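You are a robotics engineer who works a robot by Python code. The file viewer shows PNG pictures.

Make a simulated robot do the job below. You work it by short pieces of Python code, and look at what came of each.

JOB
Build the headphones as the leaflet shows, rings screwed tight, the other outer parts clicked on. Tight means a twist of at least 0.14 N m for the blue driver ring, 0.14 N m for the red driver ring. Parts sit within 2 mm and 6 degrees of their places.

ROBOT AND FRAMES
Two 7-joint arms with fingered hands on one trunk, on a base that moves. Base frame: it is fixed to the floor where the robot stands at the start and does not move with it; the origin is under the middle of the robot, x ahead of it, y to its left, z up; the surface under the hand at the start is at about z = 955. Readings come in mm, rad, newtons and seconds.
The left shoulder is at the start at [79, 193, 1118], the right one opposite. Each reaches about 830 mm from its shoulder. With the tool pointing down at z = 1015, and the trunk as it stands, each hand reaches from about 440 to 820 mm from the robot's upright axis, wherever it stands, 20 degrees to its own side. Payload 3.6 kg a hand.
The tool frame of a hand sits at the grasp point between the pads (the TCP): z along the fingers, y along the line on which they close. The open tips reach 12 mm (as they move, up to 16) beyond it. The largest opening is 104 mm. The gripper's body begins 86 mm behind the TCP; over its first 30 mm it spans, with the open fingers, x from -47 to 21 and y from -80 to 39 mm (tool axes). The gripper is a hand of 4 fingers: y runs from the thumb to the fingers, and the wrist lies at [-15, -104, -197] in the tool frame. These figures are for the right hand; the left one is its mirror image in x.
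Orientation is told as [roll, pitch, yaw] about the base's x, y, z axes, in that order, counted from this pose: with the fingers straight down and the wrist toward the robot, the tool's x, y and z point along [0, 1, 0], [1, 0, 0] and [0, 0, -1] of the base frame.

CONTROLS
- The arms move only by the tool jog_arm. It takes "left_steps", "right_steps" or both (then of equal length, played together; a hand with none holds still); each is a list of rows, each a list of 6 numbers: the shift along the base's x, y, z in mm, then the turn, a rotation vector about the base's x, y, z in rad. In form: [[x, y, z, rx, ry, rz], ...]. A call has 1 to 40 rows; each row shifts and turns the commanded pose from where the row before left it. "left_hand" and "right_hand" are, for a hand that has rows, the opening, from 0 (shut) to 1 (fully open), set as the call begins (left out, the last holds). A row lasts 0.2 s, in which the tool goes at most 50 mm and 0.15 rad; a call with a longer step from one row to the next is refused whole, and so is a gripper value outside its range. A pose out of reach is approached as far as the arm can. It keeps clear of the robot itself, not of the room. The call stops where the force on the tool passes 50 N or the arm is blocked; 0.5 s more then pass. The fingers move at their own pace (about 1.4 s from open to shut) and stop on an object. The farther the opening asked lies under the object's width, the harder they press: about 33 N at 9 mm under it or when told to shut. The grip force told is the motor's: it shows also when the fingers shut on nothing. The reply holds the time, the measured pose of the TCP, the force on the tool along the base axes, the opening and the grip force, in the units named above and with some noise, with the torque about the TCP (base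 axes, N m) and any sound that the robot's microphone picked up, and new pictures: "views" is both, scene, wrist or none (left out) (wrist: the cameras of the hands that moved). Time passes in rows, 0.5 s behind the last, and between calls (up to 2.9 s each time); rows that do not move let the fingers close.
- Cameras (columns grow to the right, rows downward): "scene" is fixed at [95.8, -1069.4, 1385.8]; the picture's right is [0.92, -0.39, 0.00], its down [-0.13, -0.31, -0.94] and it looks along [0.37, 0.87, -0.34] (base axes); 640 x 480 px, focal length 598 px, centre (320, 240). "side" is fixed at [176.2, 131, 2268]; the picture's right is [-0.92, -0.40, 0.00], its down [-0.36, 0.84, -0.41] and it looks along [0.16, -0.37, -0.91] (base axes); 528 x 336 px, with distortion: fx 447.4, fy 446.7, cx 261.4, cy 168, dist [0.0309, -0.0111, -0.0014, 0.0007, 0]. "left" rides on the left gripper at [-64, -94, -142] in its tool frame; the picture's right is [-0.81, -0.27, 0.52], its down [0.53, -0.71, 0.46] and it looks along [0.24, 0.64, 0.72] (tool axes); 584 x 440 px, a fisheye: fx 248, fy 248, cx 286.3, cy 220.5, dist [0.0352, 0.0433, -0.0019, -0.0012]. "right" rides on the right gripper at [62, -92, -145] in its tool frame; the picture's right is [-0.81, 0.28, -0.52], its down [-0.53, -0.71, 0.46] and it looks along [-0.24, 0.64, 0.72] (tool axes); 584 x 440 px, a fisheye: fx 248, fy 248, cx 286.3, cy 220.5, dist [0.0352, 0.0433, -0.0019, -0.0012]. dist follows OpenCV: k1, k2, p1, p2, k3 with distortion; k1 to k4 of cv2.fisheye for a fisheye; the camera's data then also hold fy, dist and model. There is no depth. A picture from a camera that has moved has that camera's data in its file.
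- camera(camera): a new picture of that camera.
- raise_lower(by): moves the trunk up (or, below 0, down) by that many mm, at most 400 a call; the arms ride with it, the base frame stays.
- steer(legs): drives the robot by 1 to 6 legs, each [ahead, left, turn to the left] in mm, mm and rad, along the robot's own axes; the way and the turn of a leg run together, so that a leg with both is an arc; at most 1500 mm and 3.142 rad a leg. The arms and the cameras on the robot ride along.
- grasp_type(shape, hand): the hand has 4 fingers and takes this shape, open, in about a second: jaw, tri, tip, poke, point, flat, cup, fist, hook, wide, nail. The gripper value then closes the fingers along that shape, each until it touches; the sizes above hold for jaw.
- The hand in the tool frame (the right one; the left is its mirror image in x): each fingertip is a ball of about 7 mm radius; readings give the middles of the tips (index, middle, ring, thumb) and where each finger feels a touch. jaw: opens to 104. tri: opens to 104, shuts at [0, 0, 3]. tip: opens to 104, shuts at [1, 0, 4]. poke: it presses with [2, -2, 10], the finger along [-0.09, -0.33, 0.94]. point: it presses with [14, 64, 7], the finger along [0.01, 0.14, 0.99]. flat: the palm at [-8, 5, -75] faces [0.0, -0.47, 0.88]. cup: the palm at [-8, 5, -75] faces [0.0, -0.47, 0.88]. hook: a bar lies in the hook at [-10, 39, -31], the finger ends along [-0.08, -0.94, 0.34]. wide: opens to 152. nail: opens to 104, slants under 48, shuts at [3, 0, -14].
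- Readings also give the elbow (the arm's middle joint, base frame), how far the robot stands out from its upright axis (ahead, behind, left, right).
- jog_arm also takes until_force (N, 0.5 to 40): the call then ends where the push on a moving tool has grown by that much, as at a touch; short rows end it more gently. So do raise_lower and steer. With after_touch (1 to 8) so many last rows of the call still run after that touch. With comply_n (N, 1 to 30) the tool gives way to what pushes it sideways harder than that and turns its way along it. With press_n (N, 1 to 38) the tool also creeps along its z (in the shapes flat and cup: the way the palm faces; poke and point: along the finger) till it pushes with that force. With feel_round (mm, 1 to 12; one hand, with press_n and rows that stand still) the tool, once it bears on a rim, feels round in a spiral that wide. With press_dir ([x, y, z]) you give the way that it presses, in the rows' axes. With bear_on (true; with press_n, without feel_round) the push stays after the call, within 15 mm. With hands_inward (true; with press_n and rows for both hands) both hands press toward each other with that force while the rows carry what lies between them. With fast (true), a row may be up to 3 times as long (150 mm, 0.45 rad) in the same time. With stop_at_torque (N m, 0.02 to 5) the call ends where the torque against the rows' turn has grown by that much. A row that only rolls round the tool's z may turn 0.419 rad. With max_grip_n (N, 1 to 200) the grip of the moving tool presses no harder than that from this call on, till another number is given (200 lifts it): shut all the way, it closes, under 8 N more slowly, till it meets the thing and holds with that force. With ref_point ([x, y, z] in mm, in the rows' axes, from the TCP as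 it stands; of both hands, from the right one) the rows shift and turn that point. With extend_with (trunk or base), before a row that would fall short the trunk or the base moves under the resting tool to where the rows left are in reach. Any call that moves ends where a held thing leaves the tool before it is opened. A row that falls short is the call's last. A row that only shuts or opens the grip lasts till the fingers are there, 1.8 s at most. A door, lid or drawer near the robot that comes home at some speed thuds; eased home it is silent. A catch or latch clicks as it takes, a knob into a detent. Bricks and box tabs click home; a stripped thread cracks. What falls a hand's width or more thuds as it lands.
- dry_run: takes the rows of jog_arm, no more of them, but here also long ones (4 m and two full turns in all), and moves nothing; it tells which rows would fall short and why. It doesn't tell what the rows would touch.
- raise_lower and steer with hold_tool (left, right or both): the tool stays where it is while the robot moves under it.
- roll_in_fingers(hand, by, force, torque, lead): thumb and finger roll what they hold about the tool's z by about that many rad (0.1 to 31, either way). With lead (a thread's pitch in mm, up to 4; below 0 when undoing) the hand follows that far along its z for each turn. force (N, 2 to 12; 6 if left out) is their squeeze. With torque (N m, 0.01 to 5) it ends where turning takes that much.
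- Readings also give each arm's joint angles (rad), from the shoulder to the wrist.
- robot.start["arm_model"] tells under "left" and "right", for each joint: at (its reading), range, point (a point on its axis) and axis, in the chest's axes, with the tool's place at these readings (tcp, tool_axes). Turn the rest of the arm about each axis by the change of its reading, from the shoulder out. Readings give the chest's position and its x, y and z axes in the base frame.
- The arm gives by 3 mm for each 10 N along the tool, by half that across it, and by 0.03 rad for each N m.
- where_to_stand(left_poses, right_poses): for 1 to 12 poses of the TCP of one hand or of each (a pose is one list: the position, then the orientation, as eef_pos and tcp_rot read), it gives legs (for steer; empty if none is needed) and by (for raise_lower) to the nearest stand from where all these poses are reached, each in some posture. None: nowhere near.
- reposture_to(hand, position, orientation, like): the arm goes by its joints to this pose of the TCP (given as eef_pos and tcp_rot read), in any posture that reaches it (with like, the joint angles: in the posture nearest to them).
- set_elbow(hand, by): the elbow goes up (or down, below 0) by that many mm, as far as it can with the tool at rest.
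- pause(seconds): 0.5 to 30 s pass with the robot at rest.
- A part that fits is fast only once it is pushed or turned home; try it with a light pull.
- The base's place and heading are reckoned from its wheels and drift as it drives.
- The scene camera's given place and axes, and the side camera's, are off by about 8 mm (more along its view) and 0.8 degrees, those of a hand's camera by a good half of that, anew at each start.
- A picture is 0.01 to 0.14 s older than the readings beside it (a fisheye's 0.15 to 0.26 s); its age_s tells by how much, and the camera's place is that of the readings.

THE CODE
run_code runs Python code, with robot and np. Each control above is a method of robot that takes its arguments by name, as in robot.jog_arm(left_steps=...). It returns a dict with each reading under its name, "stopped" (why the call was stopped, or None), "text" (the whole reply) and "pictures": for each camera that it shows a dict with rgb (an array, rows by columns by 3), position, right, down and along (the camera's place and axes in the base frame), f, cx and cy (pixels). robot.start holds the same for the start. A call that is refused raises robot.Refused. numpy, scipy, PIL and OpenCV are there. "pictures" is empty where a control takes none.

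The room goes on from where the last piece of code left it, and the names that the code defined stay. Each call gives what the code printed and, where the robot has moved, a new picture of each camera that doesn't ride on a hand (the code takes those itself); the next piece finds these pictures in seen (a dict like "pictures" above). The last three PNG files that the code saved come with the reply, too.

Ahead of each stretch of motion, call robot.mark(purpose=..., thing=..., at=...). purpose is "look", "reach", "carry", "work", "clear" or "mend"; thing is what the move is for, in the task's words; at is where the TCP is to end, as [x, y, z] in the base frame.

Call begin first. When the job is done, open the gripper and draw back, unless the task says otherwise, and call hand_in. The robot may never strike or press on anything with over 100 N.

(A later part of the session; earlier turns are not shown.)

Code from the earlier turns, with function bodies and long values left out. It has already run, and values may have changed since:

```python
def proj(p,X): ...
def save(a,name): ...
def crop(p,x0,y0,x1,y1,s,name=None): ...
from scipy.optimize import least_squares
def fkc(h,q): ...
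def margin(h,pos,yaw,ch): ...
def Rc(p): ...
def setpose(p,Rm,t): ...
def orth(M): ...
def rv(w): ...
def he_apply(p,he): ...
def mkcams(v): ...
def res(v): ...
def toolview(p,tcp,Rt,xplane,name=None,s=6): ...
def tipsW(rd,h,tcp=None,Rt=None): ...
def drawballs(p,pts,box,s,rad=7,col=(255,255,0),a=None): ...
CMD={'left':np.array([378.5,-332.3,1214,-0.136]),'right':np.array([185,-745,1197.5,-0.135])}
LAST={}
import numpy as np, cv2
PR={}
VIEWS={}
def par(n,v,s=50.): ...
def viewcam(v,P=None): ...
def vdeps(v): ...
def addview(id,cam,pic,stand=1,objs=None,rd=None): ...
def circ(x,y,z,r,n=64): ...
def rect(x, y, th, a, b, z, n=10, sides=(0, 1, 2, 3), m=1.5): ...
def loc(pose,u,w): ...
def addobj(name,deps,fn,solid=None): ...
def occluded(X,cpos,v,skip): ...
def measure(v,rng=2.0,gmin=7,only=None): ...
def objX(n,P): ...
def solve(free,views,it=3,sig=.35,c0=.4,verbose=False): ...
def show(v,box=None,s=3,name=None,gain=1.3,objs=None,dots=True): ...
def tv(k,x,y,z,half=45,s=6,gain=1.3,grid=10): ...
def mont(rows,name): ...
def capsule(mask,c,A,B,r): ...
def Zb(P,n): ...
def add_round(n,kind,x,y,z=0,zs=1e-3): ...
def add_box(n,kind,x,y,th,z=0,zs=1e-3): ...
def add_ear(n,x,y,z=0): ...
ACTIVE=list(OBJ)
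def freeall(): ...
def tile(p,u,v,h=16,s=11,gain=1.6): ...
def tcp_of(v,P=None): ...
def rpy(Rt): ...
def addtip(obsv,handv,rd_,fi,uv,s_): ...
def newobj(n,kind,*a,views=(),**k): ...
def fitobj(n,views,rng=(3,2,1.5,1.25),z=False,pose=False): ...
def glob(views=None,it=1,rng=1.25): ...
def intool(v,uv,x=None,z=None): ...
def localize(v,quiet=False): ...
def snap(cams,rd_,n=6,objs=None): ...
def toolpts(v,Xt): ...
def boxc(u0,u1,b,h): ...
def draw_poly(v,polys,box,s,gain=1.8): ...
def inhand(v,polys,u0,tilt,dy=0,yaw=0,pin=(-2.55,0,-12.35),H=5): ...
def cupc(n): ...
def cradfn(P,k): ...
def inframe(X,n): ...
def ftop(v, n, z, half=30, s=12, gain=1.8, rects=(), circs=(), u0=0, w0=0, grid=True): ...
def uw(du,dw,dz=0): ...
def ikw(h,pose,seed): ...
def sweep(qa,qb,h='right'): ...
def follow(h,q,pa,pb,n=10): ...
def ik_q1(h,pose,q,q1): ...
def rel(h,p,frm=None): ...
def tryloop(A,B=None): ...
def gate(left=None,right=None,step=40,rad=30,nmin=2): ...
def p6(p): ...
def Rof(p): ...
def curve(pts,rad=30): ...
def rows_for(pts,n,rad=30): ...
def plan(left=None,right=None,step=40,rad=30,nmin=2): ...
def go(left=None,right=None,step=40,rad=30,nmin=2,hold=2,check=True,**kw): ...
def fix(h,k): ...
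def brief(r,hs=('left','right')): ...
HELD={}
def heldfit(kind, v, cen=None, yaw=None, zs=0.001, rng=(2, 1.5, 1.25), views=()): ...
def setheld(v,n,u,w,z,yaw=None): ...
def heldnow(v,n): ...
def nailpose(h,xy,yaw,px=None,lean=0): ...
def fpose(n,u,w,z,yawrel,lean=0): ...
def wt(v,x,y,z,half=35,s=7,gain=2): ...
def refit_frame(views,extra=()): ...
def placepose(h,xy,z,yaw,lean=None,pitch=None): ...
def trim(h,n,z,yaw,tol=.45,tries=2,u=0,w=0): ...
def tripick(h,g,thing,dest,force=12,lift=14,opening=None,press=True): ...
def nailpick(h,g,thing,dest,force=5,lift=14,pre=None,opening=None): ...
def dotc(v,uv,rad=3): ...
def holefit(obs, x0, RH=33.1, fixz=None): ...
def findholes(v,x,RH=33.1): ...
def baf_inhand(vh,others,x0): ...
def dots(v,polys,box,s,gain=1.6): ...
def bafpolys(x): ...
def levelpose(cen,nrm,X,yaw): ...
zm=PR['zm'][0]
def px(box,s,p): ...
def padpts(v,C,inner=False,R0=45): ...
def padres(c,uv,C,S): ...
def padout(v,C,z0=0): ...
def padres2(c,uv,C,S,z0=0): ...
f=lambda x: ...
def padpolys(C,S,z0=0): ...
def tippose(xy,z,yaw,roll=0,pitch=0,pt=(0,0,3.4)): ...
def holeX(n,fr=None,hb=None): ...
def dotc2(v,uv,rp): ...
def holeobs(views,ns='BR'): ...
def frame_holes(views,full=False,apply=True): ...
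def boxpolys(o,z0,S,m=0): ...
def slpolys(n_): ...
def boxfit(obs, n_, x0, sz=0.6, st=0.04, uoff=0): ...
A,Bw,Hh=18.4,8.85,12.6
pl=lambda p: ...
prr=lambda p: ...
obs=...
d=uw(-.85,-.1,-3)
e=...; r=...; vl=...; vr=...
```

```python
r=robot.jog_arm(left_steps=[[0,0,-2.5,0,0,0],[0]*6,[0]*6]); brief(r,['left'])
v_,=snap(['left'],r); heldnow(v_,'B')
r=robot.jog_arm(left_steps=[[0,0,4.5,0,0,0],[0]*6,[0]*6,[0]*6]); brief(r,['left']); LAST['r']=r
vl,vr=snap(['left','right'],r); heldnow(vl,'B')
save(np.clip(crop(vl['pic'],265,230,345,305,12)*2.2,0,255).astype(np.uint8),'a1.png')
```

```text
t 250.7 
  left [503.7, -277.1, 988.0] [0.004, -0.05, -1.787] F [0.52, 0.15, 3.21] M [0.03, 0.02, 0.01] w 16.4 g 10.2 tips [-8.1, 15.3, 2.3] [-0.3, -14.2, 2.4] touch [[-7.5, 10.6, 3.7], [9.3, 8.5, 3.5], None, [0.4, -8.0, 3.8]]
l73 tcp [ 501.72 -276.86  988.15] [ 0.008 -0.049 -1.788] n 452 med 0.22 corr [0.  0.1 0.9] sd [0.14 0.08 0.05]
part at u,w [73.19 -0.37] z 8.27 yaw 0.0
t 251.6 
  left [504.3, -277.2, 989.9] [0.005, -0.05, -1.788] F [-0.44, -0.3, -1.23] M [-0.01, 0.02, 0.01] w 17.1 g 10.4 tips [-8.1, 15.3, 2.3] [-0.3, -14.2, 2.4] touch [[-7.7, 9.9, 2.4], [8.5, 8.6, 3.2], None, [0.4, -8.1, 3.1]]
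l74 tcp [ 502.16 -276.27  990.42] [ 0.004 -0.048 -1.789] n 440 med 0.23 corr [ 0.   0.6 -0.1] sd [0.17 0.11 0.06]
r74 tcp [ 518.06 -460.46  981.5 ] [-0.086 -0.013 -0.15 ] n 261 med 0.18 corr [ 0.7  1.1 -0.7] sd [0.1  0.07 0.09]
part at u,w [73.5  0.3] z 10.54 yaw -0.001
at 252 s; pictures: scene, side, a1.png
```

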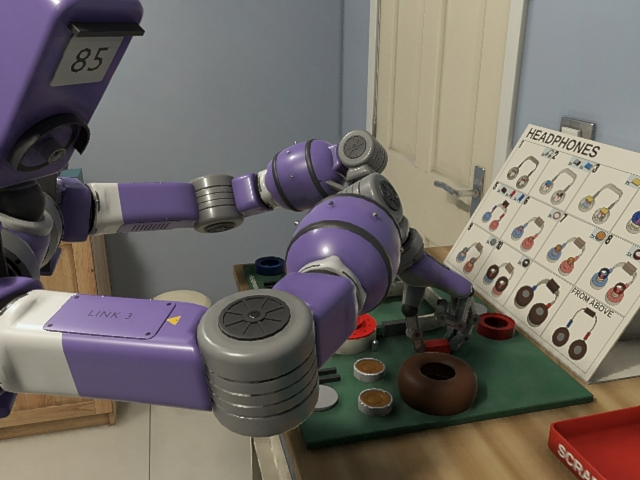

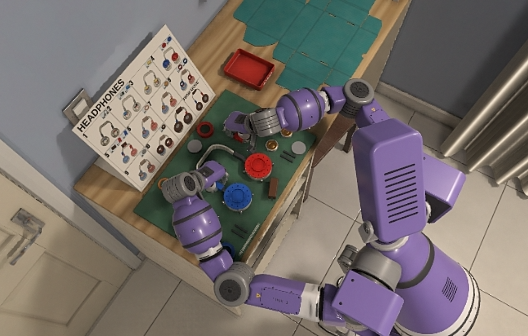

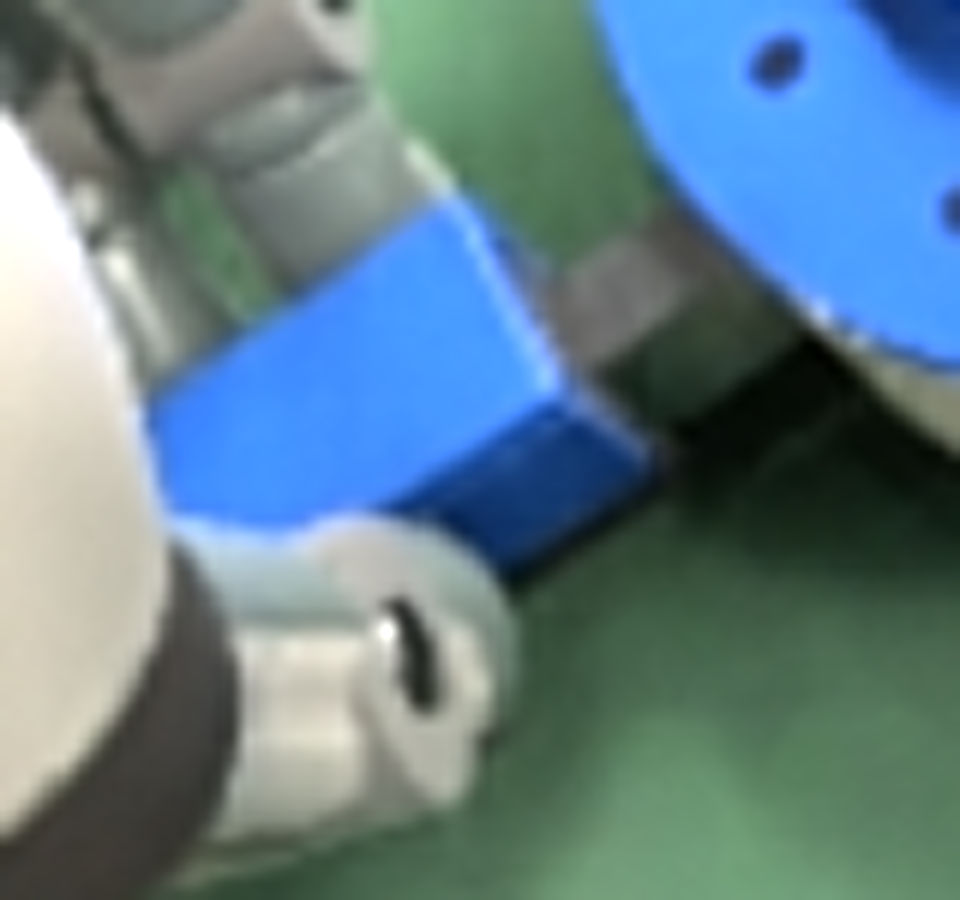

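```python
for n in ('slB',):
    if n in ACTIVE: ACTIVE.remove(n)
CMD['left']=np.r_[tcp_of(vl)[0]+[0,0,-1.8],-1.79,0,-.05]; CMD['right']=np.r_[tcp_of(vr)[0],CMD['right'][3:]]
hl=p6([440,-122,zm+62,-2.1]); hr=tippose([517.3,-460.2],27,1.41,0,-.05)
wl=[CMD['left']+[0,1,22,0,0,0],p6([478,-215,zm+66,-1.95,0,-.02]),hl]
a=CMD['right']+[0,0,15,0.03,0,0]; b=(a+hr)/2+[0,0,3,0,0,0]; wr=[a,b,hr]
print(gate(left=wl,right=wr,step=26))
robot.mark(purpose="clear",thing="blue clip",at=[float(x) for x in hl[:3]])
r=robot.jog_arm(left_steps=[[0,0,-1.8,0,0,0],[0]*6],right_steps=[[0]*6]*2,left_hand=.3,right_hand=.46); brief(r)
robot.mark(purpose="reach",thing="red clip",at=[517.,-460.,979.5])
r=go(left=wl,right=wr,step=26,rad=40)
vl,vr=snap(['left','right'],r)
crop(vr['pic'],0,0,584,440,2,'a_right.png'); crop(vl['pic'],0,0,584,440,2,'a_left.png')
```

```text
True
t 252.5 
  left [504.7, -277.4, 988.5] [0.005, -0.05, -1.788] F [0.7, -0.6, 0.0] M [-0.02, -0.01, 0.04] w 22.3 g 0.0 tips [-7.3, 19.7, 4.4] [-0.5, -16.9, 3.1] touch None
  right [517.9, -459.4, 982.1] [-0.086, -0.017, -0.149] F [0.1, -0.1, 0.3] M [0.01, 0.01, 0.03] w 36.5 g 0.1 tips [9.7, 25.2, 3.9] [-1.3, -28.0, 2.5] touch None
t 258.1 
  left [442.3, -124.3, 1031.2] [0.0, 0.0, -2.1] F [-0.44, 0.13, -0.06] M [0.0, 0.0, -0.01] w 31.9 g 0.1 tips [-9.3, 22.1, 3.0] [0.3, -23.1, 3.1] touch None
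  right [517.5, -459.6, 998.9] [0.001, -0.048, 1.399] F [0.05, -0.22, -0.3] M [-0.03, 0.01, -0.01] w 47.0 g 0.0 tips [8.5, 30.7, 4.0] [-0.1, -32.5, 3.4] touch None
l75 tcp [ 439.97 -122.66 1030.67] [-0.001  0.001 -2.101] n 3 med 0.01 corr [-0.1  0.   0. ] sd [0.78 0.83 0.59]
r75 tcp [ 517.86 -458.23  996.61] [ 0.003 -0.046  1.402] n 670 med 0.22 corr [ 0.4  1.4 -1. ] sd [0.06 0.07 0.07]
at 258 s; pictures: scene, side, a_right.png, a_left.png
```

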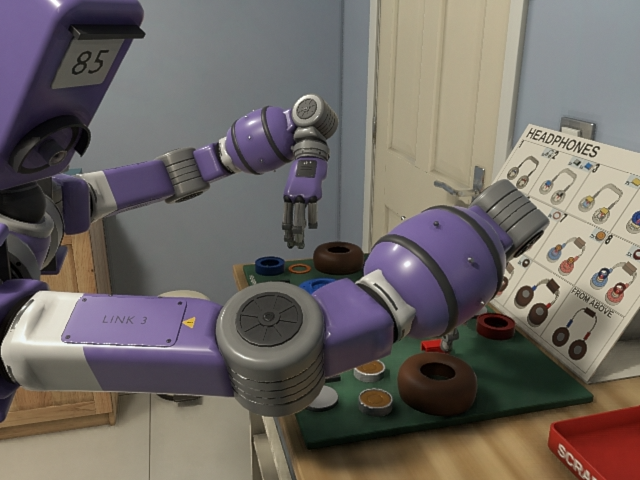

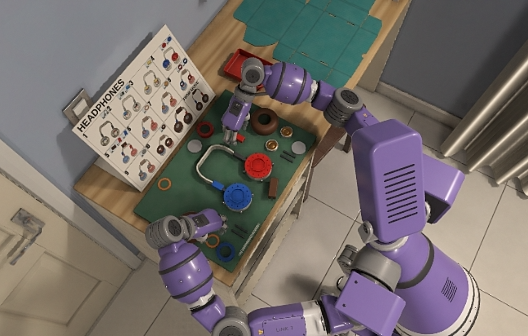

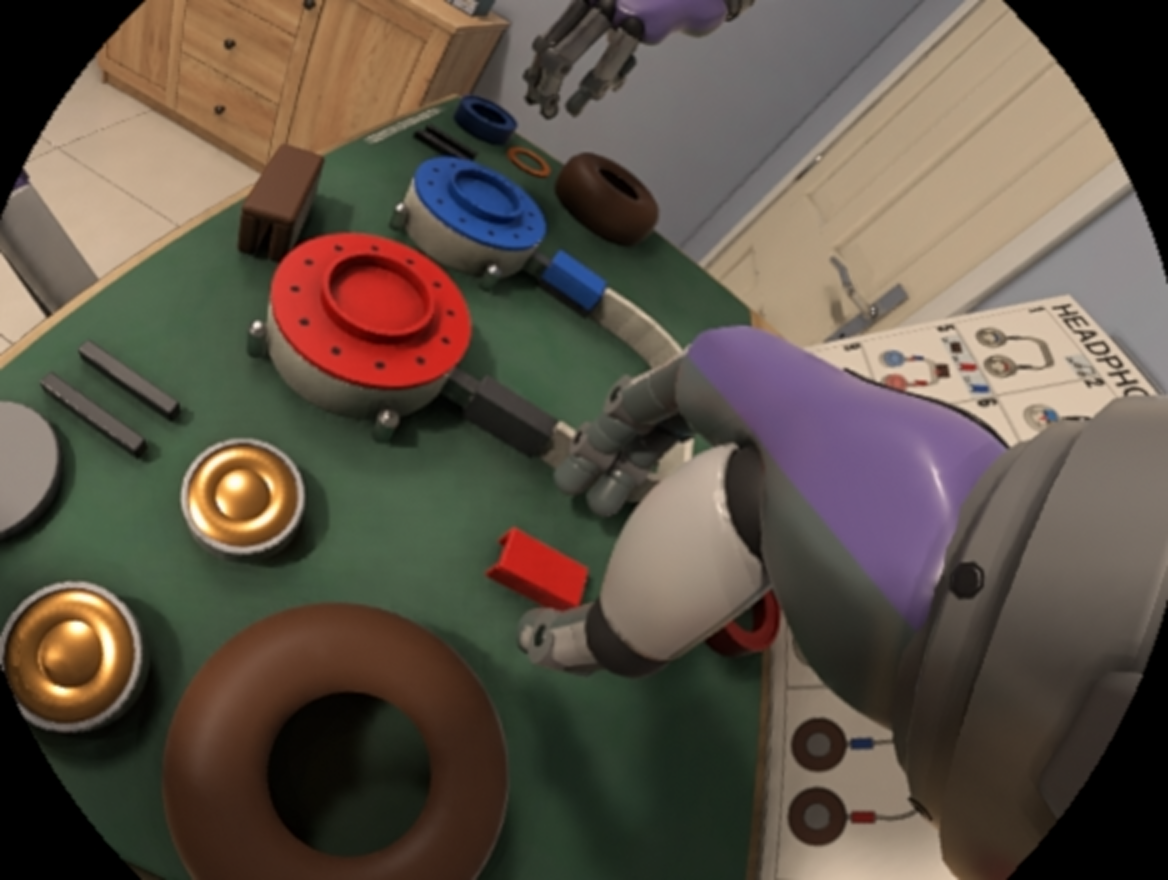

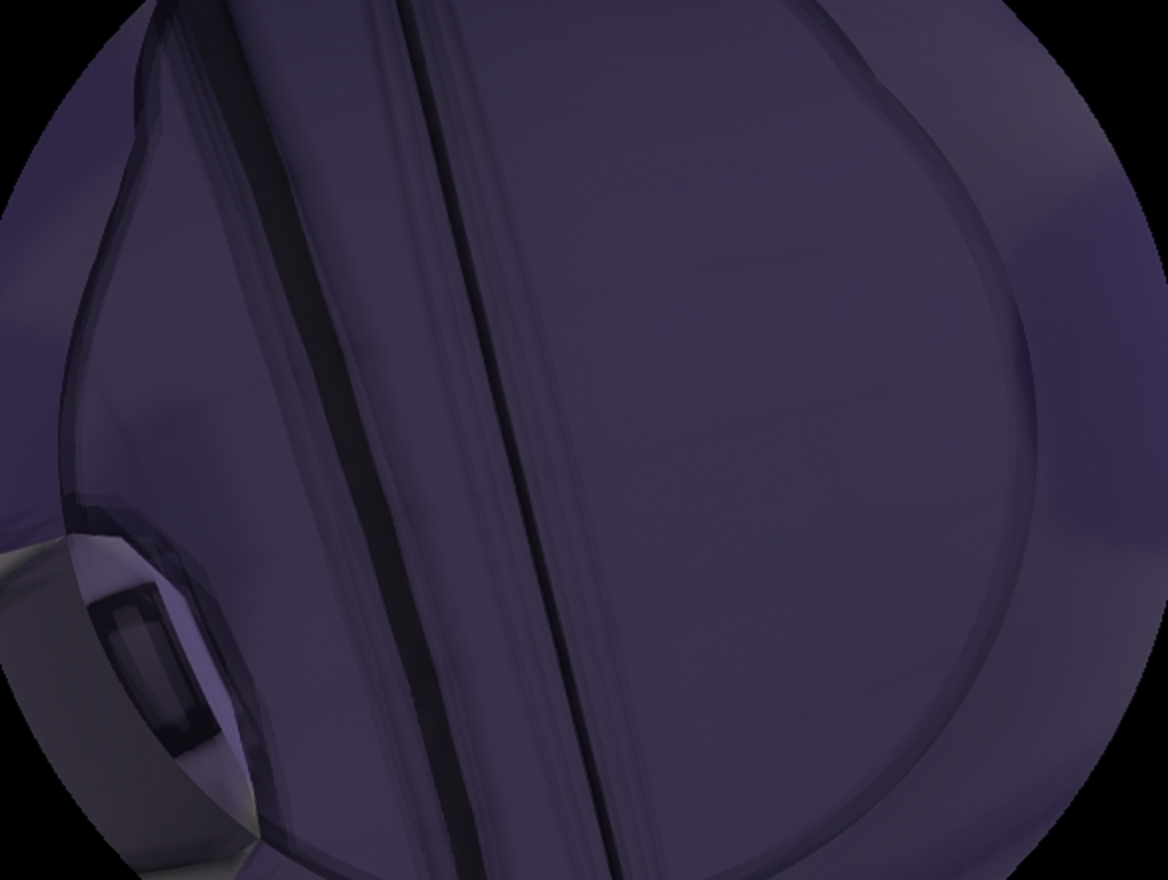

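```python
print([l for l in r['text'].split('\n') if l.startswith(('left_joint','left_elbow','left joints','right_joint','right joints'))])
frame_holes([vr])
newobj('clipR2','clip',516,-459.5,-.16,views=[vr]); fitobj('clipR2',[vr]); oR=PR['o_clipR2'].copy()
if 'clipR2' in ACTIVE: ACTIVE.remove('clipR2')
fix('right',vr)
gr=tippose(oR[:2],9.0,oR[2]+np.pi/2,0,-.05); print(gr)
robot.mark(purpose="reach",thing="red clip",at=[float(x) for x in gr[:3]])
r=go(right=[gr+[0,0,1,0,0,0]],step=7,right_hand=.28,max_grip_n=10,until_force=4,hold=2)
vr,=snap(['right'],r); dr=gr[:3]-tcp_of(vr)[0]; print(dr)
crop(vr['pic'],220,200,380,350,6,'a_right.png')
```

```text
['left_joint angles: [2.039, 0.794, -1.04, 1.342, 2.066, -1.861, -1.222]', 'left_elbow: [279.5, 89.6, 1108.5]', 'right_joint angles: [2.072, 0.45, -1.11, 0.885, 1.873, -1.559, -1.066]', "left joints allow a turn about the tool's z of: [1.571, -4.363]", "right joints allow a turn about the tool's z of: [3.316, -0.175]"]
frame [ 422.409 -327.365   -0.133]  {'r75B': 4, 'r75R': 10} med px 0.13
clipR2 [ 515.912 -460.591   -0.146] z [0.] sd [0.138 0.077 0.007] n 41 med 0.11
[ 515.887 -460.759  979.714    1.425    0.      -0.05 ]
t 259.6 
  right [516.2, -462.4, 983.4] [0.003, -0.048, 1.421] F [0.04, -0.33, -0.23] M [0.0, 0.01, 0.0] w 30.1 g 0.0 tips [8.2, 22.4, 3.8] [0.4, -21.5, 2.8] touch None
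r76 tcp [ 516.53 -461.63  981.99] [ 0.003 -0.045  1.421] n 653 med 0.28 corr [ 1.5  0.6 -0.4] sd [0.05 0.07 0.07]
[-0.648  0.868 -2.272]
at 260 s; pictures: scene, side, a_right.png
```

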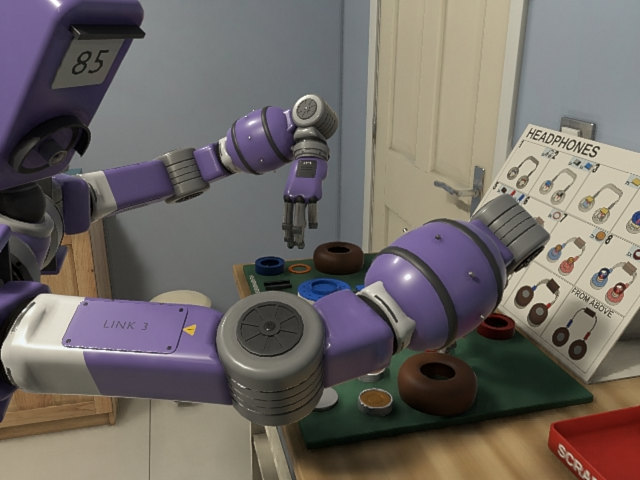

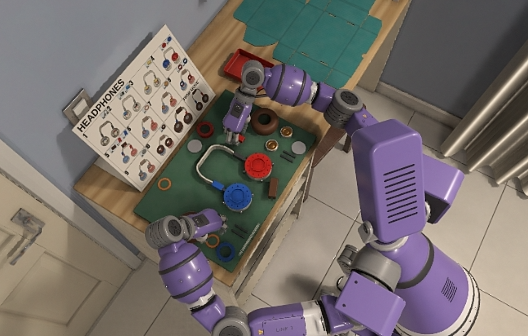

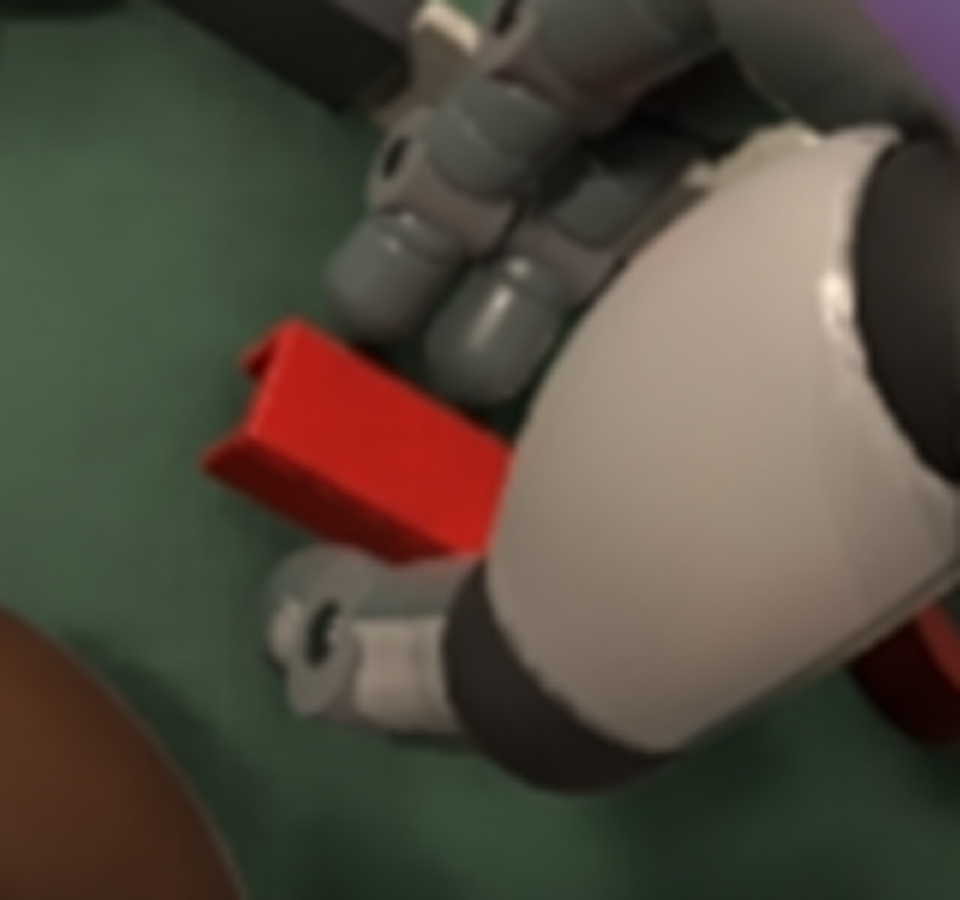

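```python
r=robot.jog_arm(right_steps=[[*map(float,dr+[0,0,.2]),0,0,0]],until_force=4)
r=robot.jog_arm(right_steps=[[0]*6]*2,right_hand=0,max_grip_n=10); brief(r,['right']); LAST['r']=r
vr,=snap(['right'],r); frame_holes([vr]); refit_frame([vr,VIEWS['r75'],VIEWS['r76']]); frame_holes([vr,VIEWS['r75'],VIEWS['r76']])
t_,Rt=tcp_of(vr); n=heldfit('clip',vr,Rt.T@(np.r_[oR[:2],zm]-t_),-np.pi/2)
save(dots(vr,boxpolys(PR['o_'+n],0,PR['S_clip']),(240,230,320,305),13,1.8),'a1.png')
```

```text
t 261.8 
  right [515.3, -460.9, 980.3] [0.002, -0.045, 1.422] F [-0.18, -0.01, 0.22] M [0.01, 0.02, -0.02] w 15.7 g 10.3 tips [8.7, 11.8, 3.5] [-0.3, -15.9, 1.7] touch [[9.3, 7.2, 4.1], [-8.8, 8.1, 3.0], None, [-0.7, -10.3, 3.8]]
r77 tcp [ 515.95 -460.51  980.05] [ 0.003 -0.045  1.422] n 641 med 0.23 corr [ 1.2  1.2 -1.1] sd [0.05 0.07 0.07]
frame [ 422.491 -327.331   -0.132]  {'r77B': 3, 'r77R': 10} med px 0.13
n 2019 median |r| 0.25
frame [ 422.5   -327.967   -0.128] moved [ 0.009 -0.636  0.004] [0.438 0.408 0.006]
r77 [ 515.94 -460.53  979.99]
r75 [ 517.89 -458.25  996.65]
r76 [ 516.56 -461.72  981.94]
frame [ 422.618 -327.267   -0.134]  {'r77B': 3, 'r77R': 10, 'r75B': 4, 'r75R': 10, 'r76B': 2, 'r76R': 10} med px 0.11
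held_r77 [ 516.2   -460.611   -0.103] z [0.] sd [ 4.939 49.756  0.031] n 11 med 0.1
in hand [-0.3  -0.61 12.66] -1.5246068874396226
at 262 s; pictures: scene, side, a1.png
```

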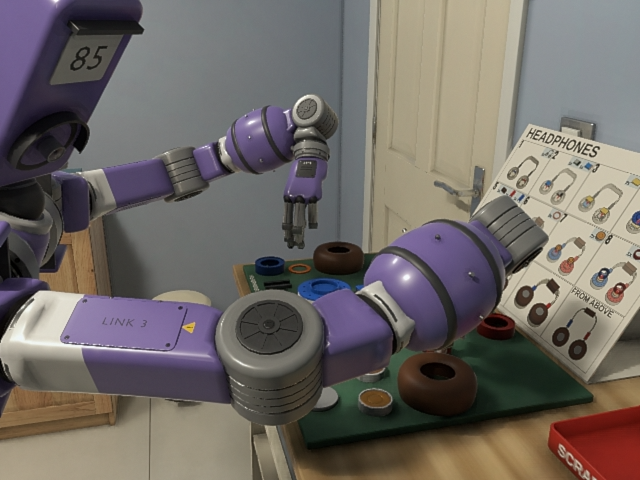

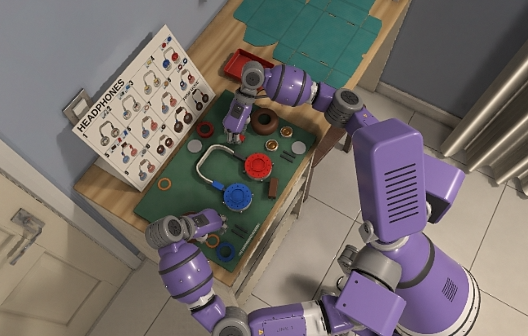

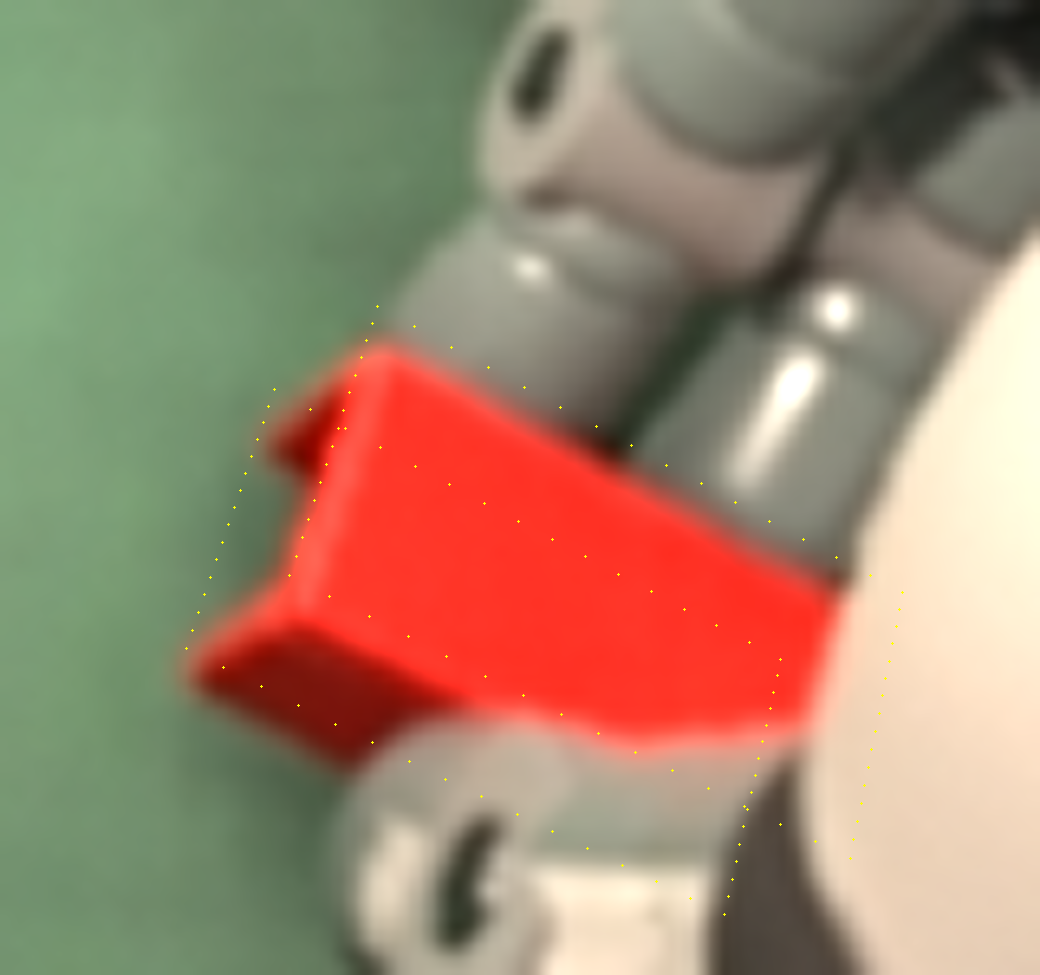

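```python
pl=lambda p:px((240,230),13,p)
obs=[(vr,pl((388,343)),(-A,Bw,Hh)),(vr,pl((298,612)),(-A,-Bw,Hh)),(vr,pl((187,682)),(-A,-Bw,0)),(vr,pl((270,432)),(-A,Bw,0)),
 (vr,pl((600,460)),(-A,Bw,Hh),(A,Bw,Hh)),(vr,pl((835,592)),(-A,Bw,Hh),(A,Bw,Hh)),(vr,pl((450,702)),(-A,-Bw,Hh),(A,-Bw,Hh)),(vr,pl((335,770)),(-A,-Bw,0),(A,-Bw,0))]
e0=inframe(np.r_[oR[:2],0],'R')
xc,W_=boxfit(obs,'R',[e0[0],e0[1]-2,0.1,0,0,0],sz=.25)
setheld(vr,'R',xc[0],xc[1],xc[2],xc[3]); CMD['right']=np.r_[tcp_of(vr)[0],gr[3:]]
th=PR['frame'][2]
g=placepose('right',cupc('R')+uw(73.2,0)[:2],22,th); print(g)
wr=[CMD['right']+[-1,3,16,0,0,0],(CMD['right']+g)/2*[1,1,0,1,1,1]+[0,0,g[2]+8,0,0,0],g+[1,-3,7,0,0,0],g]
robot.mark(purpose="carry",thing="red clip",at=[float(x) for x in g[:3]])
r=go(right=wr,step=16)
if 'slR' in ACTIVE: ACTIVE.remove('slR')
vr0=vr; vr,=snap(['right'],r); frame_holes([vr]); e,zb=heldnow(vr,'R')
t_,Rt=tcp_of(vr); X=t_+Rt@HELD['right']['cen']
save(dots(vr,boxpolys([X[0],X[1],rpy(Rt)[2]+HELD['right']['yaw']],zb,PR['S_clip'])+slpolys('R'),(240,230,320,305),13,1.8),'a1.png')
```

```text
box [111.122 -61.954   0.135   0.032  -0.014   0.019] sd [0.351 0.343 0.253 0.015 0.021 0.021] res [-0.5  0.1 -0.1  0.2  0.1  0.3  0.3 -0.4 -0.4 -0.2  0.6  0.7  0.1 -0.1  0.2]
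in hand {'cen': array([-0.957, -2.944, 12.415]), 'yaw': np.float64(-1.5222762673698798)}
[ 486.643 -394.115 1001.865    1.389    0.      -0.05 ]
t 264.0 
  right [489.9, -393.8, 1001.4] [0.005, -0.05, 1.39] F [-0.2, 0.13, -0.15] M [-0.02, -0.01, 0.01] w 14.9 g 9.5 tips [7.9, 12.2, 4.0] [-0.3, -15.9, 1.7] touch [[7.9, 6.7, 4.5], [-8.5, 7.5, 2.8], None, [1.2, -9.5, 3.2]]
r78 tcp [ 488.36 -394.1  1002.03] [ 0.005 -0.048  1.39 ] n 665 med 0.19 corr [0.6 1.5 0.7] sd [0.05 0.04 0.05]
frame [ 422.411 -327.109   -0.133]  {'r78B': 9, 'r78R': 12} med px 0.11
part at u,w [75.03  0.04] z 22.16 yaw 0.0
at 264 s; pictures: scene, side, a1.png
```

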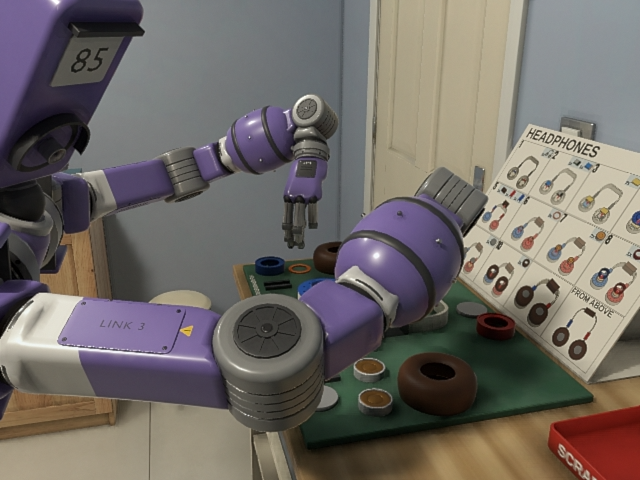

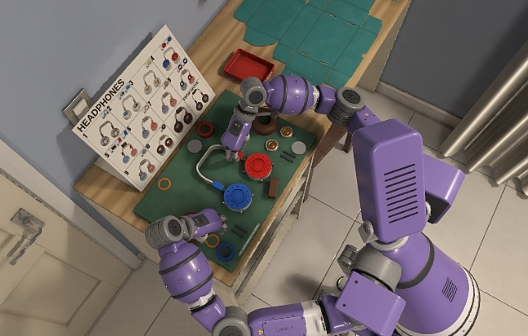

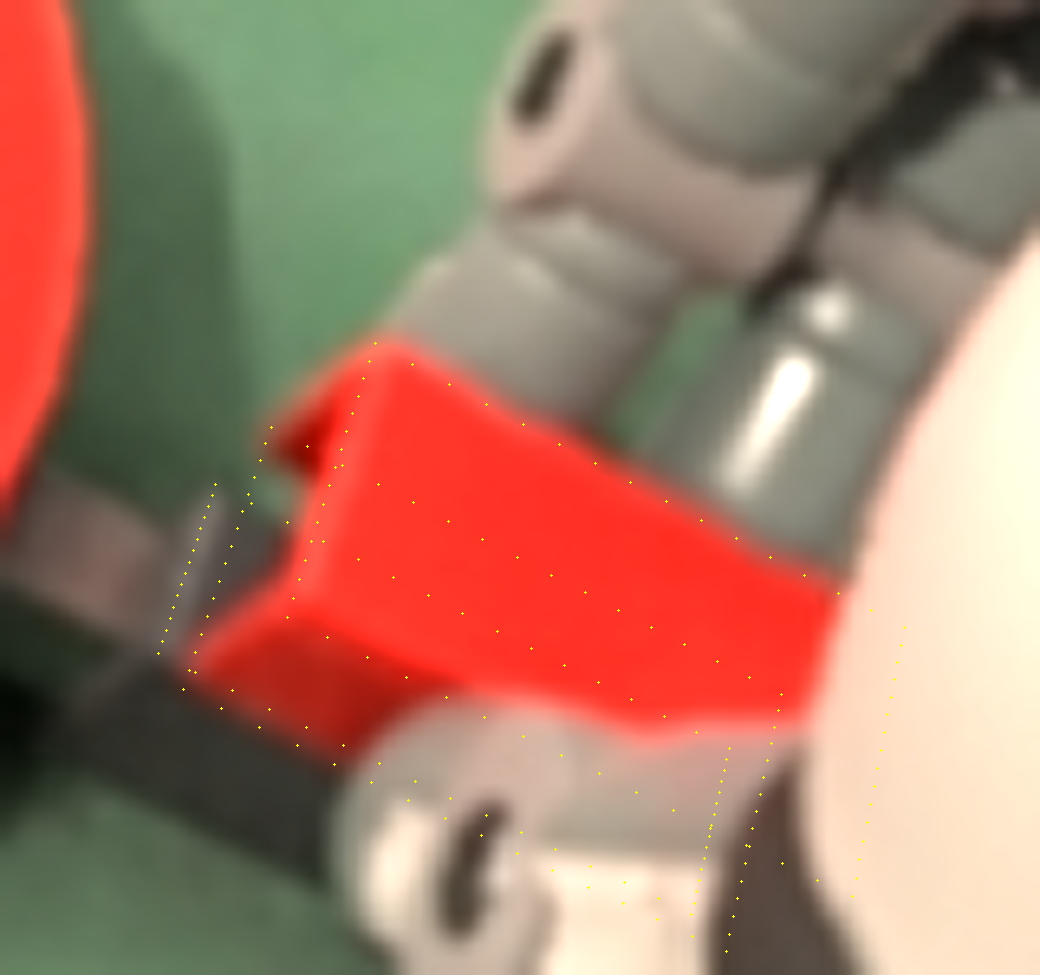

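```python
obs=[(vr,pl((392,336)),(-A,Bw,Hh)),(vr,pl((305,600)),(-A,-Bw,Hh)),(vr,pl((183,675)),(-A,-Bw,0)),(vr,pl((266,426)),(-A,Bw,0)),
 (vr,pl((600,453)),(-A,Bw,Hh),(A,Bw,Hh)),(vr,pl((835,584)),(-A,Bw,Hh),(A,Bw,Hh)),(vr,pl((440,682)),(-A,-Bw,Hh),(A,-Bw,Hh)),(vr,pl((330,762)),(-A,-Bw,0),(A,-Bw,0))]
xc,W_=boxfit(obs,'R',[75,0,22.16,0,0,0],sz=.3)
setheld(vr,'R',xc[0],xc[1],xc[2],xc[3])
d=uw(73.3-xc[0],-xc[1],-2.2)
robot.mark(purpose="work",thing="red clip",at=[486.6,-394.3,988.])
r=robot.jog_arm(right_steps=[[*map(float,d[:3]),0,0,float(-xc[3])],[0]*6,[0]*6]); brief(r,['right'])
vr,=snap(['right'],r); frame_holes([vr]); e,zb=heldnow(vr,'R')
if abs(e[1])<.5 and 72.4<e[0]<73.9:
    r=robot.jog_arm(right_steps=[[0,0,-2,0,0,0]]*7,until_force=3); brief(r,['right'])
    r=robot.pause(seconds=.5); brief(r,['right'])
    vr,=snap(['right'],r); frame_holes([vr]); e,zb=heldnow(vr,'R')
save(np.clip(crop(vr['pic'],240,230,320,305,12)*2,0,255).astype(np.uint8),'a1.png')
```

```text
box [74.684  0.327 22.213  0.008 -0.03   0.035] sd [0.41  0.398 0.306 0.018 0.023 0.024] res [-0.9 -0.  -0.2  0.3  0.4  0.2  0.3 -0.4 -0.4 -0.4  0.4  0.8  0.1 -0.3  0.4]
in hand {'cen': array([-0.598, -2.672, 12.381]), 'yaw': np.float64(-1.5147482135518653)}
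t 264.6 
  right [485.6, -394.6, 999.3] [0.003, -0.042, 1.38] F [0.16, 0.08, 0.72] M [0.01, 0.03, 0.01] w 14.9 g 9.8 tips [7.9, 12.2, 4.0] [-0.3, -15.9, 1.7] touch [[8.4, 8.3, 4.3], [-9.3, 8.0, 2.6], None, [0.7, -10.3, 3.3]]
r79 tcp [ 485.87 -394.13  999.65] [ 0.006 -0.041  1.383] n 677 med 0.2 corr [ 0.6  2.  -0.6] sd [0.05 0.04 0.05]
frame [ 422.437 -327.076   -0.133]  {'r79B': 9, 'r79R': 12} med px 0.14
part at u,w [72.18 -0.14] z 19.85 yaw 0.001
at 265 s; pictures: scene, side, a1.png
```

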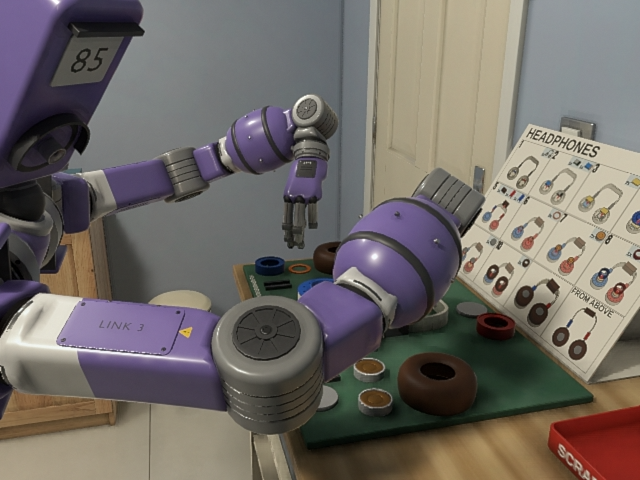

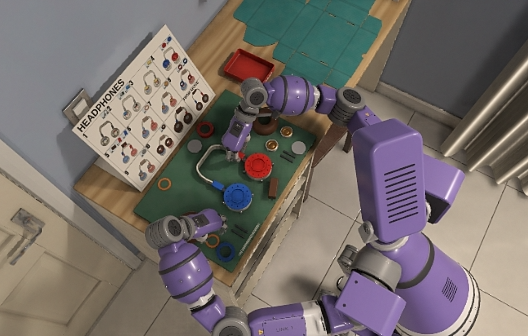

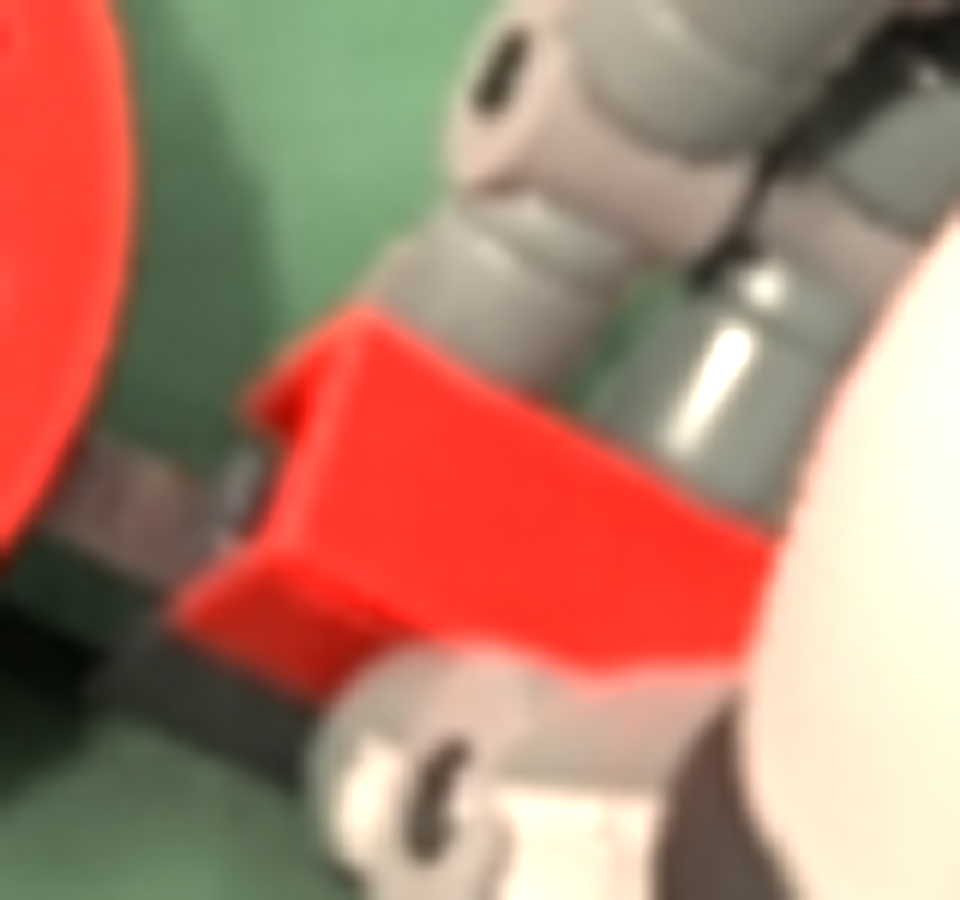

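```python
d=uw(.45,.03,-2)
r=robot.jog_arm(right_steps=[[*map(float,d[:3]),0,0,0]]*2+[[0,0,-2,0,0,0]]*5,until_force=3); brief(r,['right'])
r=robot.pause(seconds=.5); brief(r,['right'])
vr,=snap(['right'],r); frame_holes([vr]); e,zb=heldnow(vr,'R')
save(np.clip(crop(vr['pic'],240,230,320,305,12)*2,0,255).astype(np.uint8),'a1.png')
```

```text
t 265.7 stopped in row 3 (right hand): the force on the tool changed by as much as was asked; the commanded pose now lies on the row's line, as far along as the tool got
  right [486.2, -393.5, 998.4] [0.007, -0.041, 1.379] F [0.4, 1.1, 0.2] M [0.01, 0.0, 0.04] w 14.2 g 10.0 tips [8.8, 12.2, 3.8] [-0.7, -16.5, 3.2] touch [[7.6, 7.5, 4.2], [-7.8, 7.4, 3.3], None, [-0.3, -10.8, 3.1]]
t 266.2 
  right [486.3, -393.6, 998.2] [0.007, -0.041, 1.379] F [-0.35, -0.6, 0.16] M [-0.03, 0.02, 0.03] w 14.1 g 9.9 tips [8.5, 11.3, 4.5] [-0.7, -16.5, 3.2] touch [[8.4, 7.7, 2.9], [-7.8, 7.4, 2.3], None, [0.2, -11.7, 2.7]]
r80 tcp [ 485.84 -393.96  998.62] [ 0.007 -0.04   1.382] n 686 med 0.2 corr [ 0.2  2.2 -0.7] sd [0.05 0.04 0.05]
frame [ 422.416 -327.073   -0.133]  {'r80B': 9, 'r80R': 12} med px 0.12
part at u,w [72.09 -0.03] z 18.82 yaw -0.001
at 266 s; pictures: scene, side, a1.png
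```

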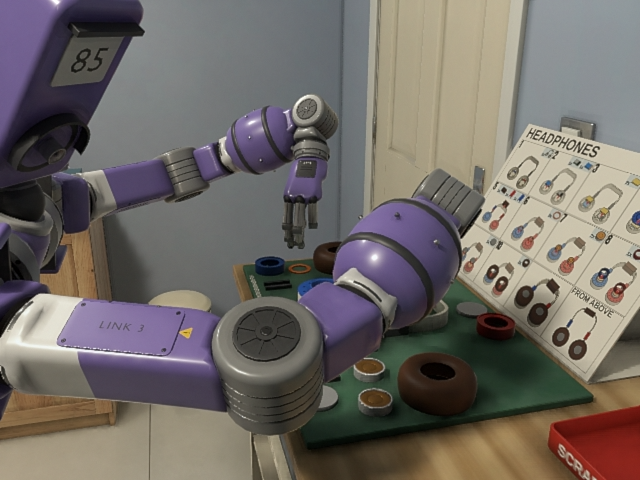

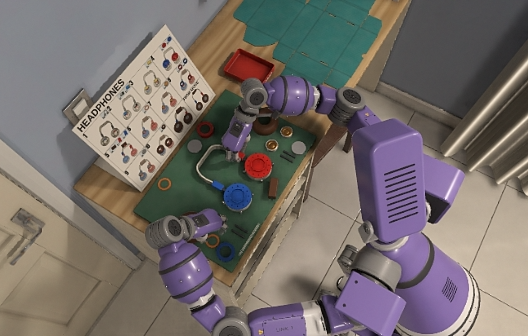

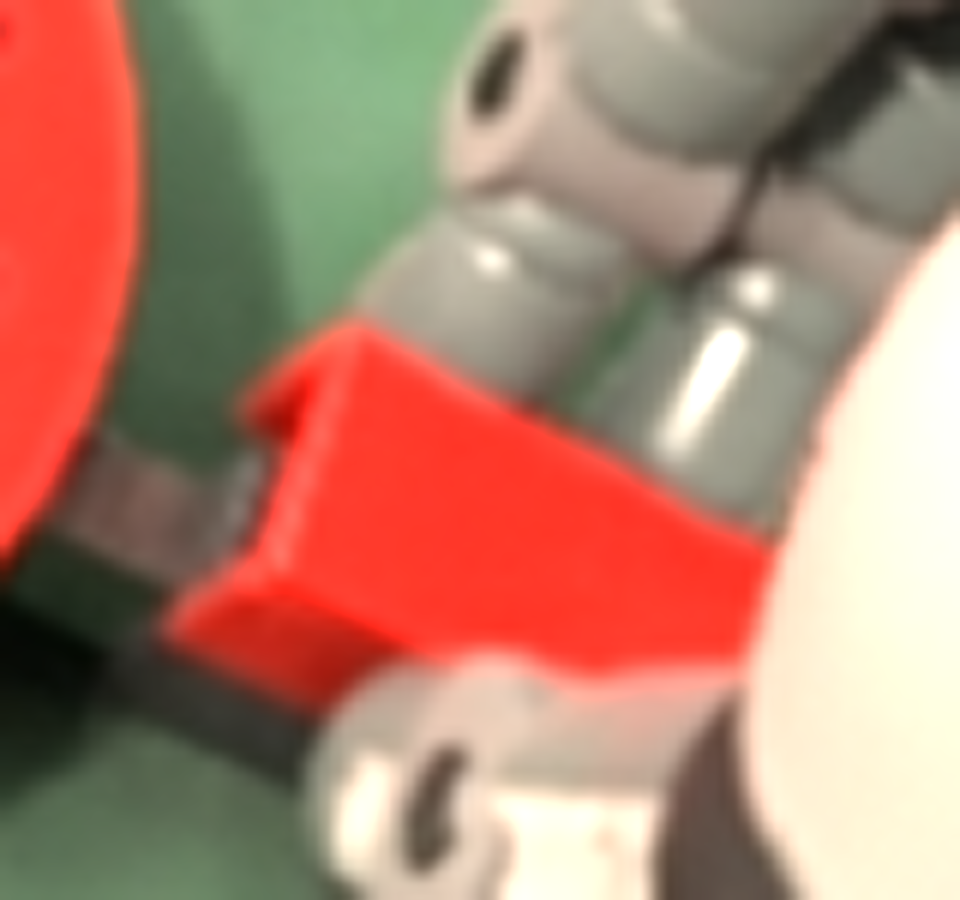

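```python
pl2=lambda p:px((240,230),12,p)
obs=[(vr,pl2((358,318)),(-A,Bw,Hh)),(vr,pl2((276,578)),(-A,-Bw,Hh)),(vr,pl2((160,632)),(-A,-Bw,0)),(vr,pl2((238,405)),(-A,Bw,0)),
 (vr,pl2((550,420)),(-A,Bw,Hh),(A,Bw,Hh)),(vr,pl2((775,543)),(-A,Bw,Hh),(A,Bw,Hh)),(vr,pl2((415,652)),(-A,-Bw,Hh),(A,-Bw,Hh)),(vr,pl2((310,708)),(-A,-Bw,0),(A,-Bw,0))]
xc,W_=boxfit(obs,'R',[72.1,0,18.8,0,0,0],sz=.3)
def slp(n_):
    c=cupc(n_)+uw(74.1,0)[:2]; return [rect(c[0],c[1],PR['frame'][2],18.5,5.8,zm+z_,n=16,m=0)[0] for z_ in (18.7,0)]
save(dots(vr,slp('R'),(225,240,305,310),13,3),'a1.png')
a=ftop(VIEWS['r75'],'R',18.7,30,14,2.5,rects=[(74.1,0,18.5,5.8)],u0=74); b=ftop(VIEWS['r77'],'R',18.7,30,14,2.5,rects=[(74.1,0,18.5,5.8)],u0=74)
save(np.hstack([a,b]),'a2.png')
save(np.clip(crop(VIEWS['r68']['pic'],0,80,200,160,7)*1.8,0,255).astype(np.uint8),'a3.png')
```

```text
box [71.659 -0.16  18.853  0.036  0.003  0.055] sd [0.475 0.363 0.305 0.015 0.023 0.027] res [-1.1  0.1 -0.2 -0.   0.7  0.4  0.2 -1.3 -0.6 -0.2  0.4  0.3  0.1  0.   0.5]
at 266 s; pictures: a1.png, a2.png, a3.png
```

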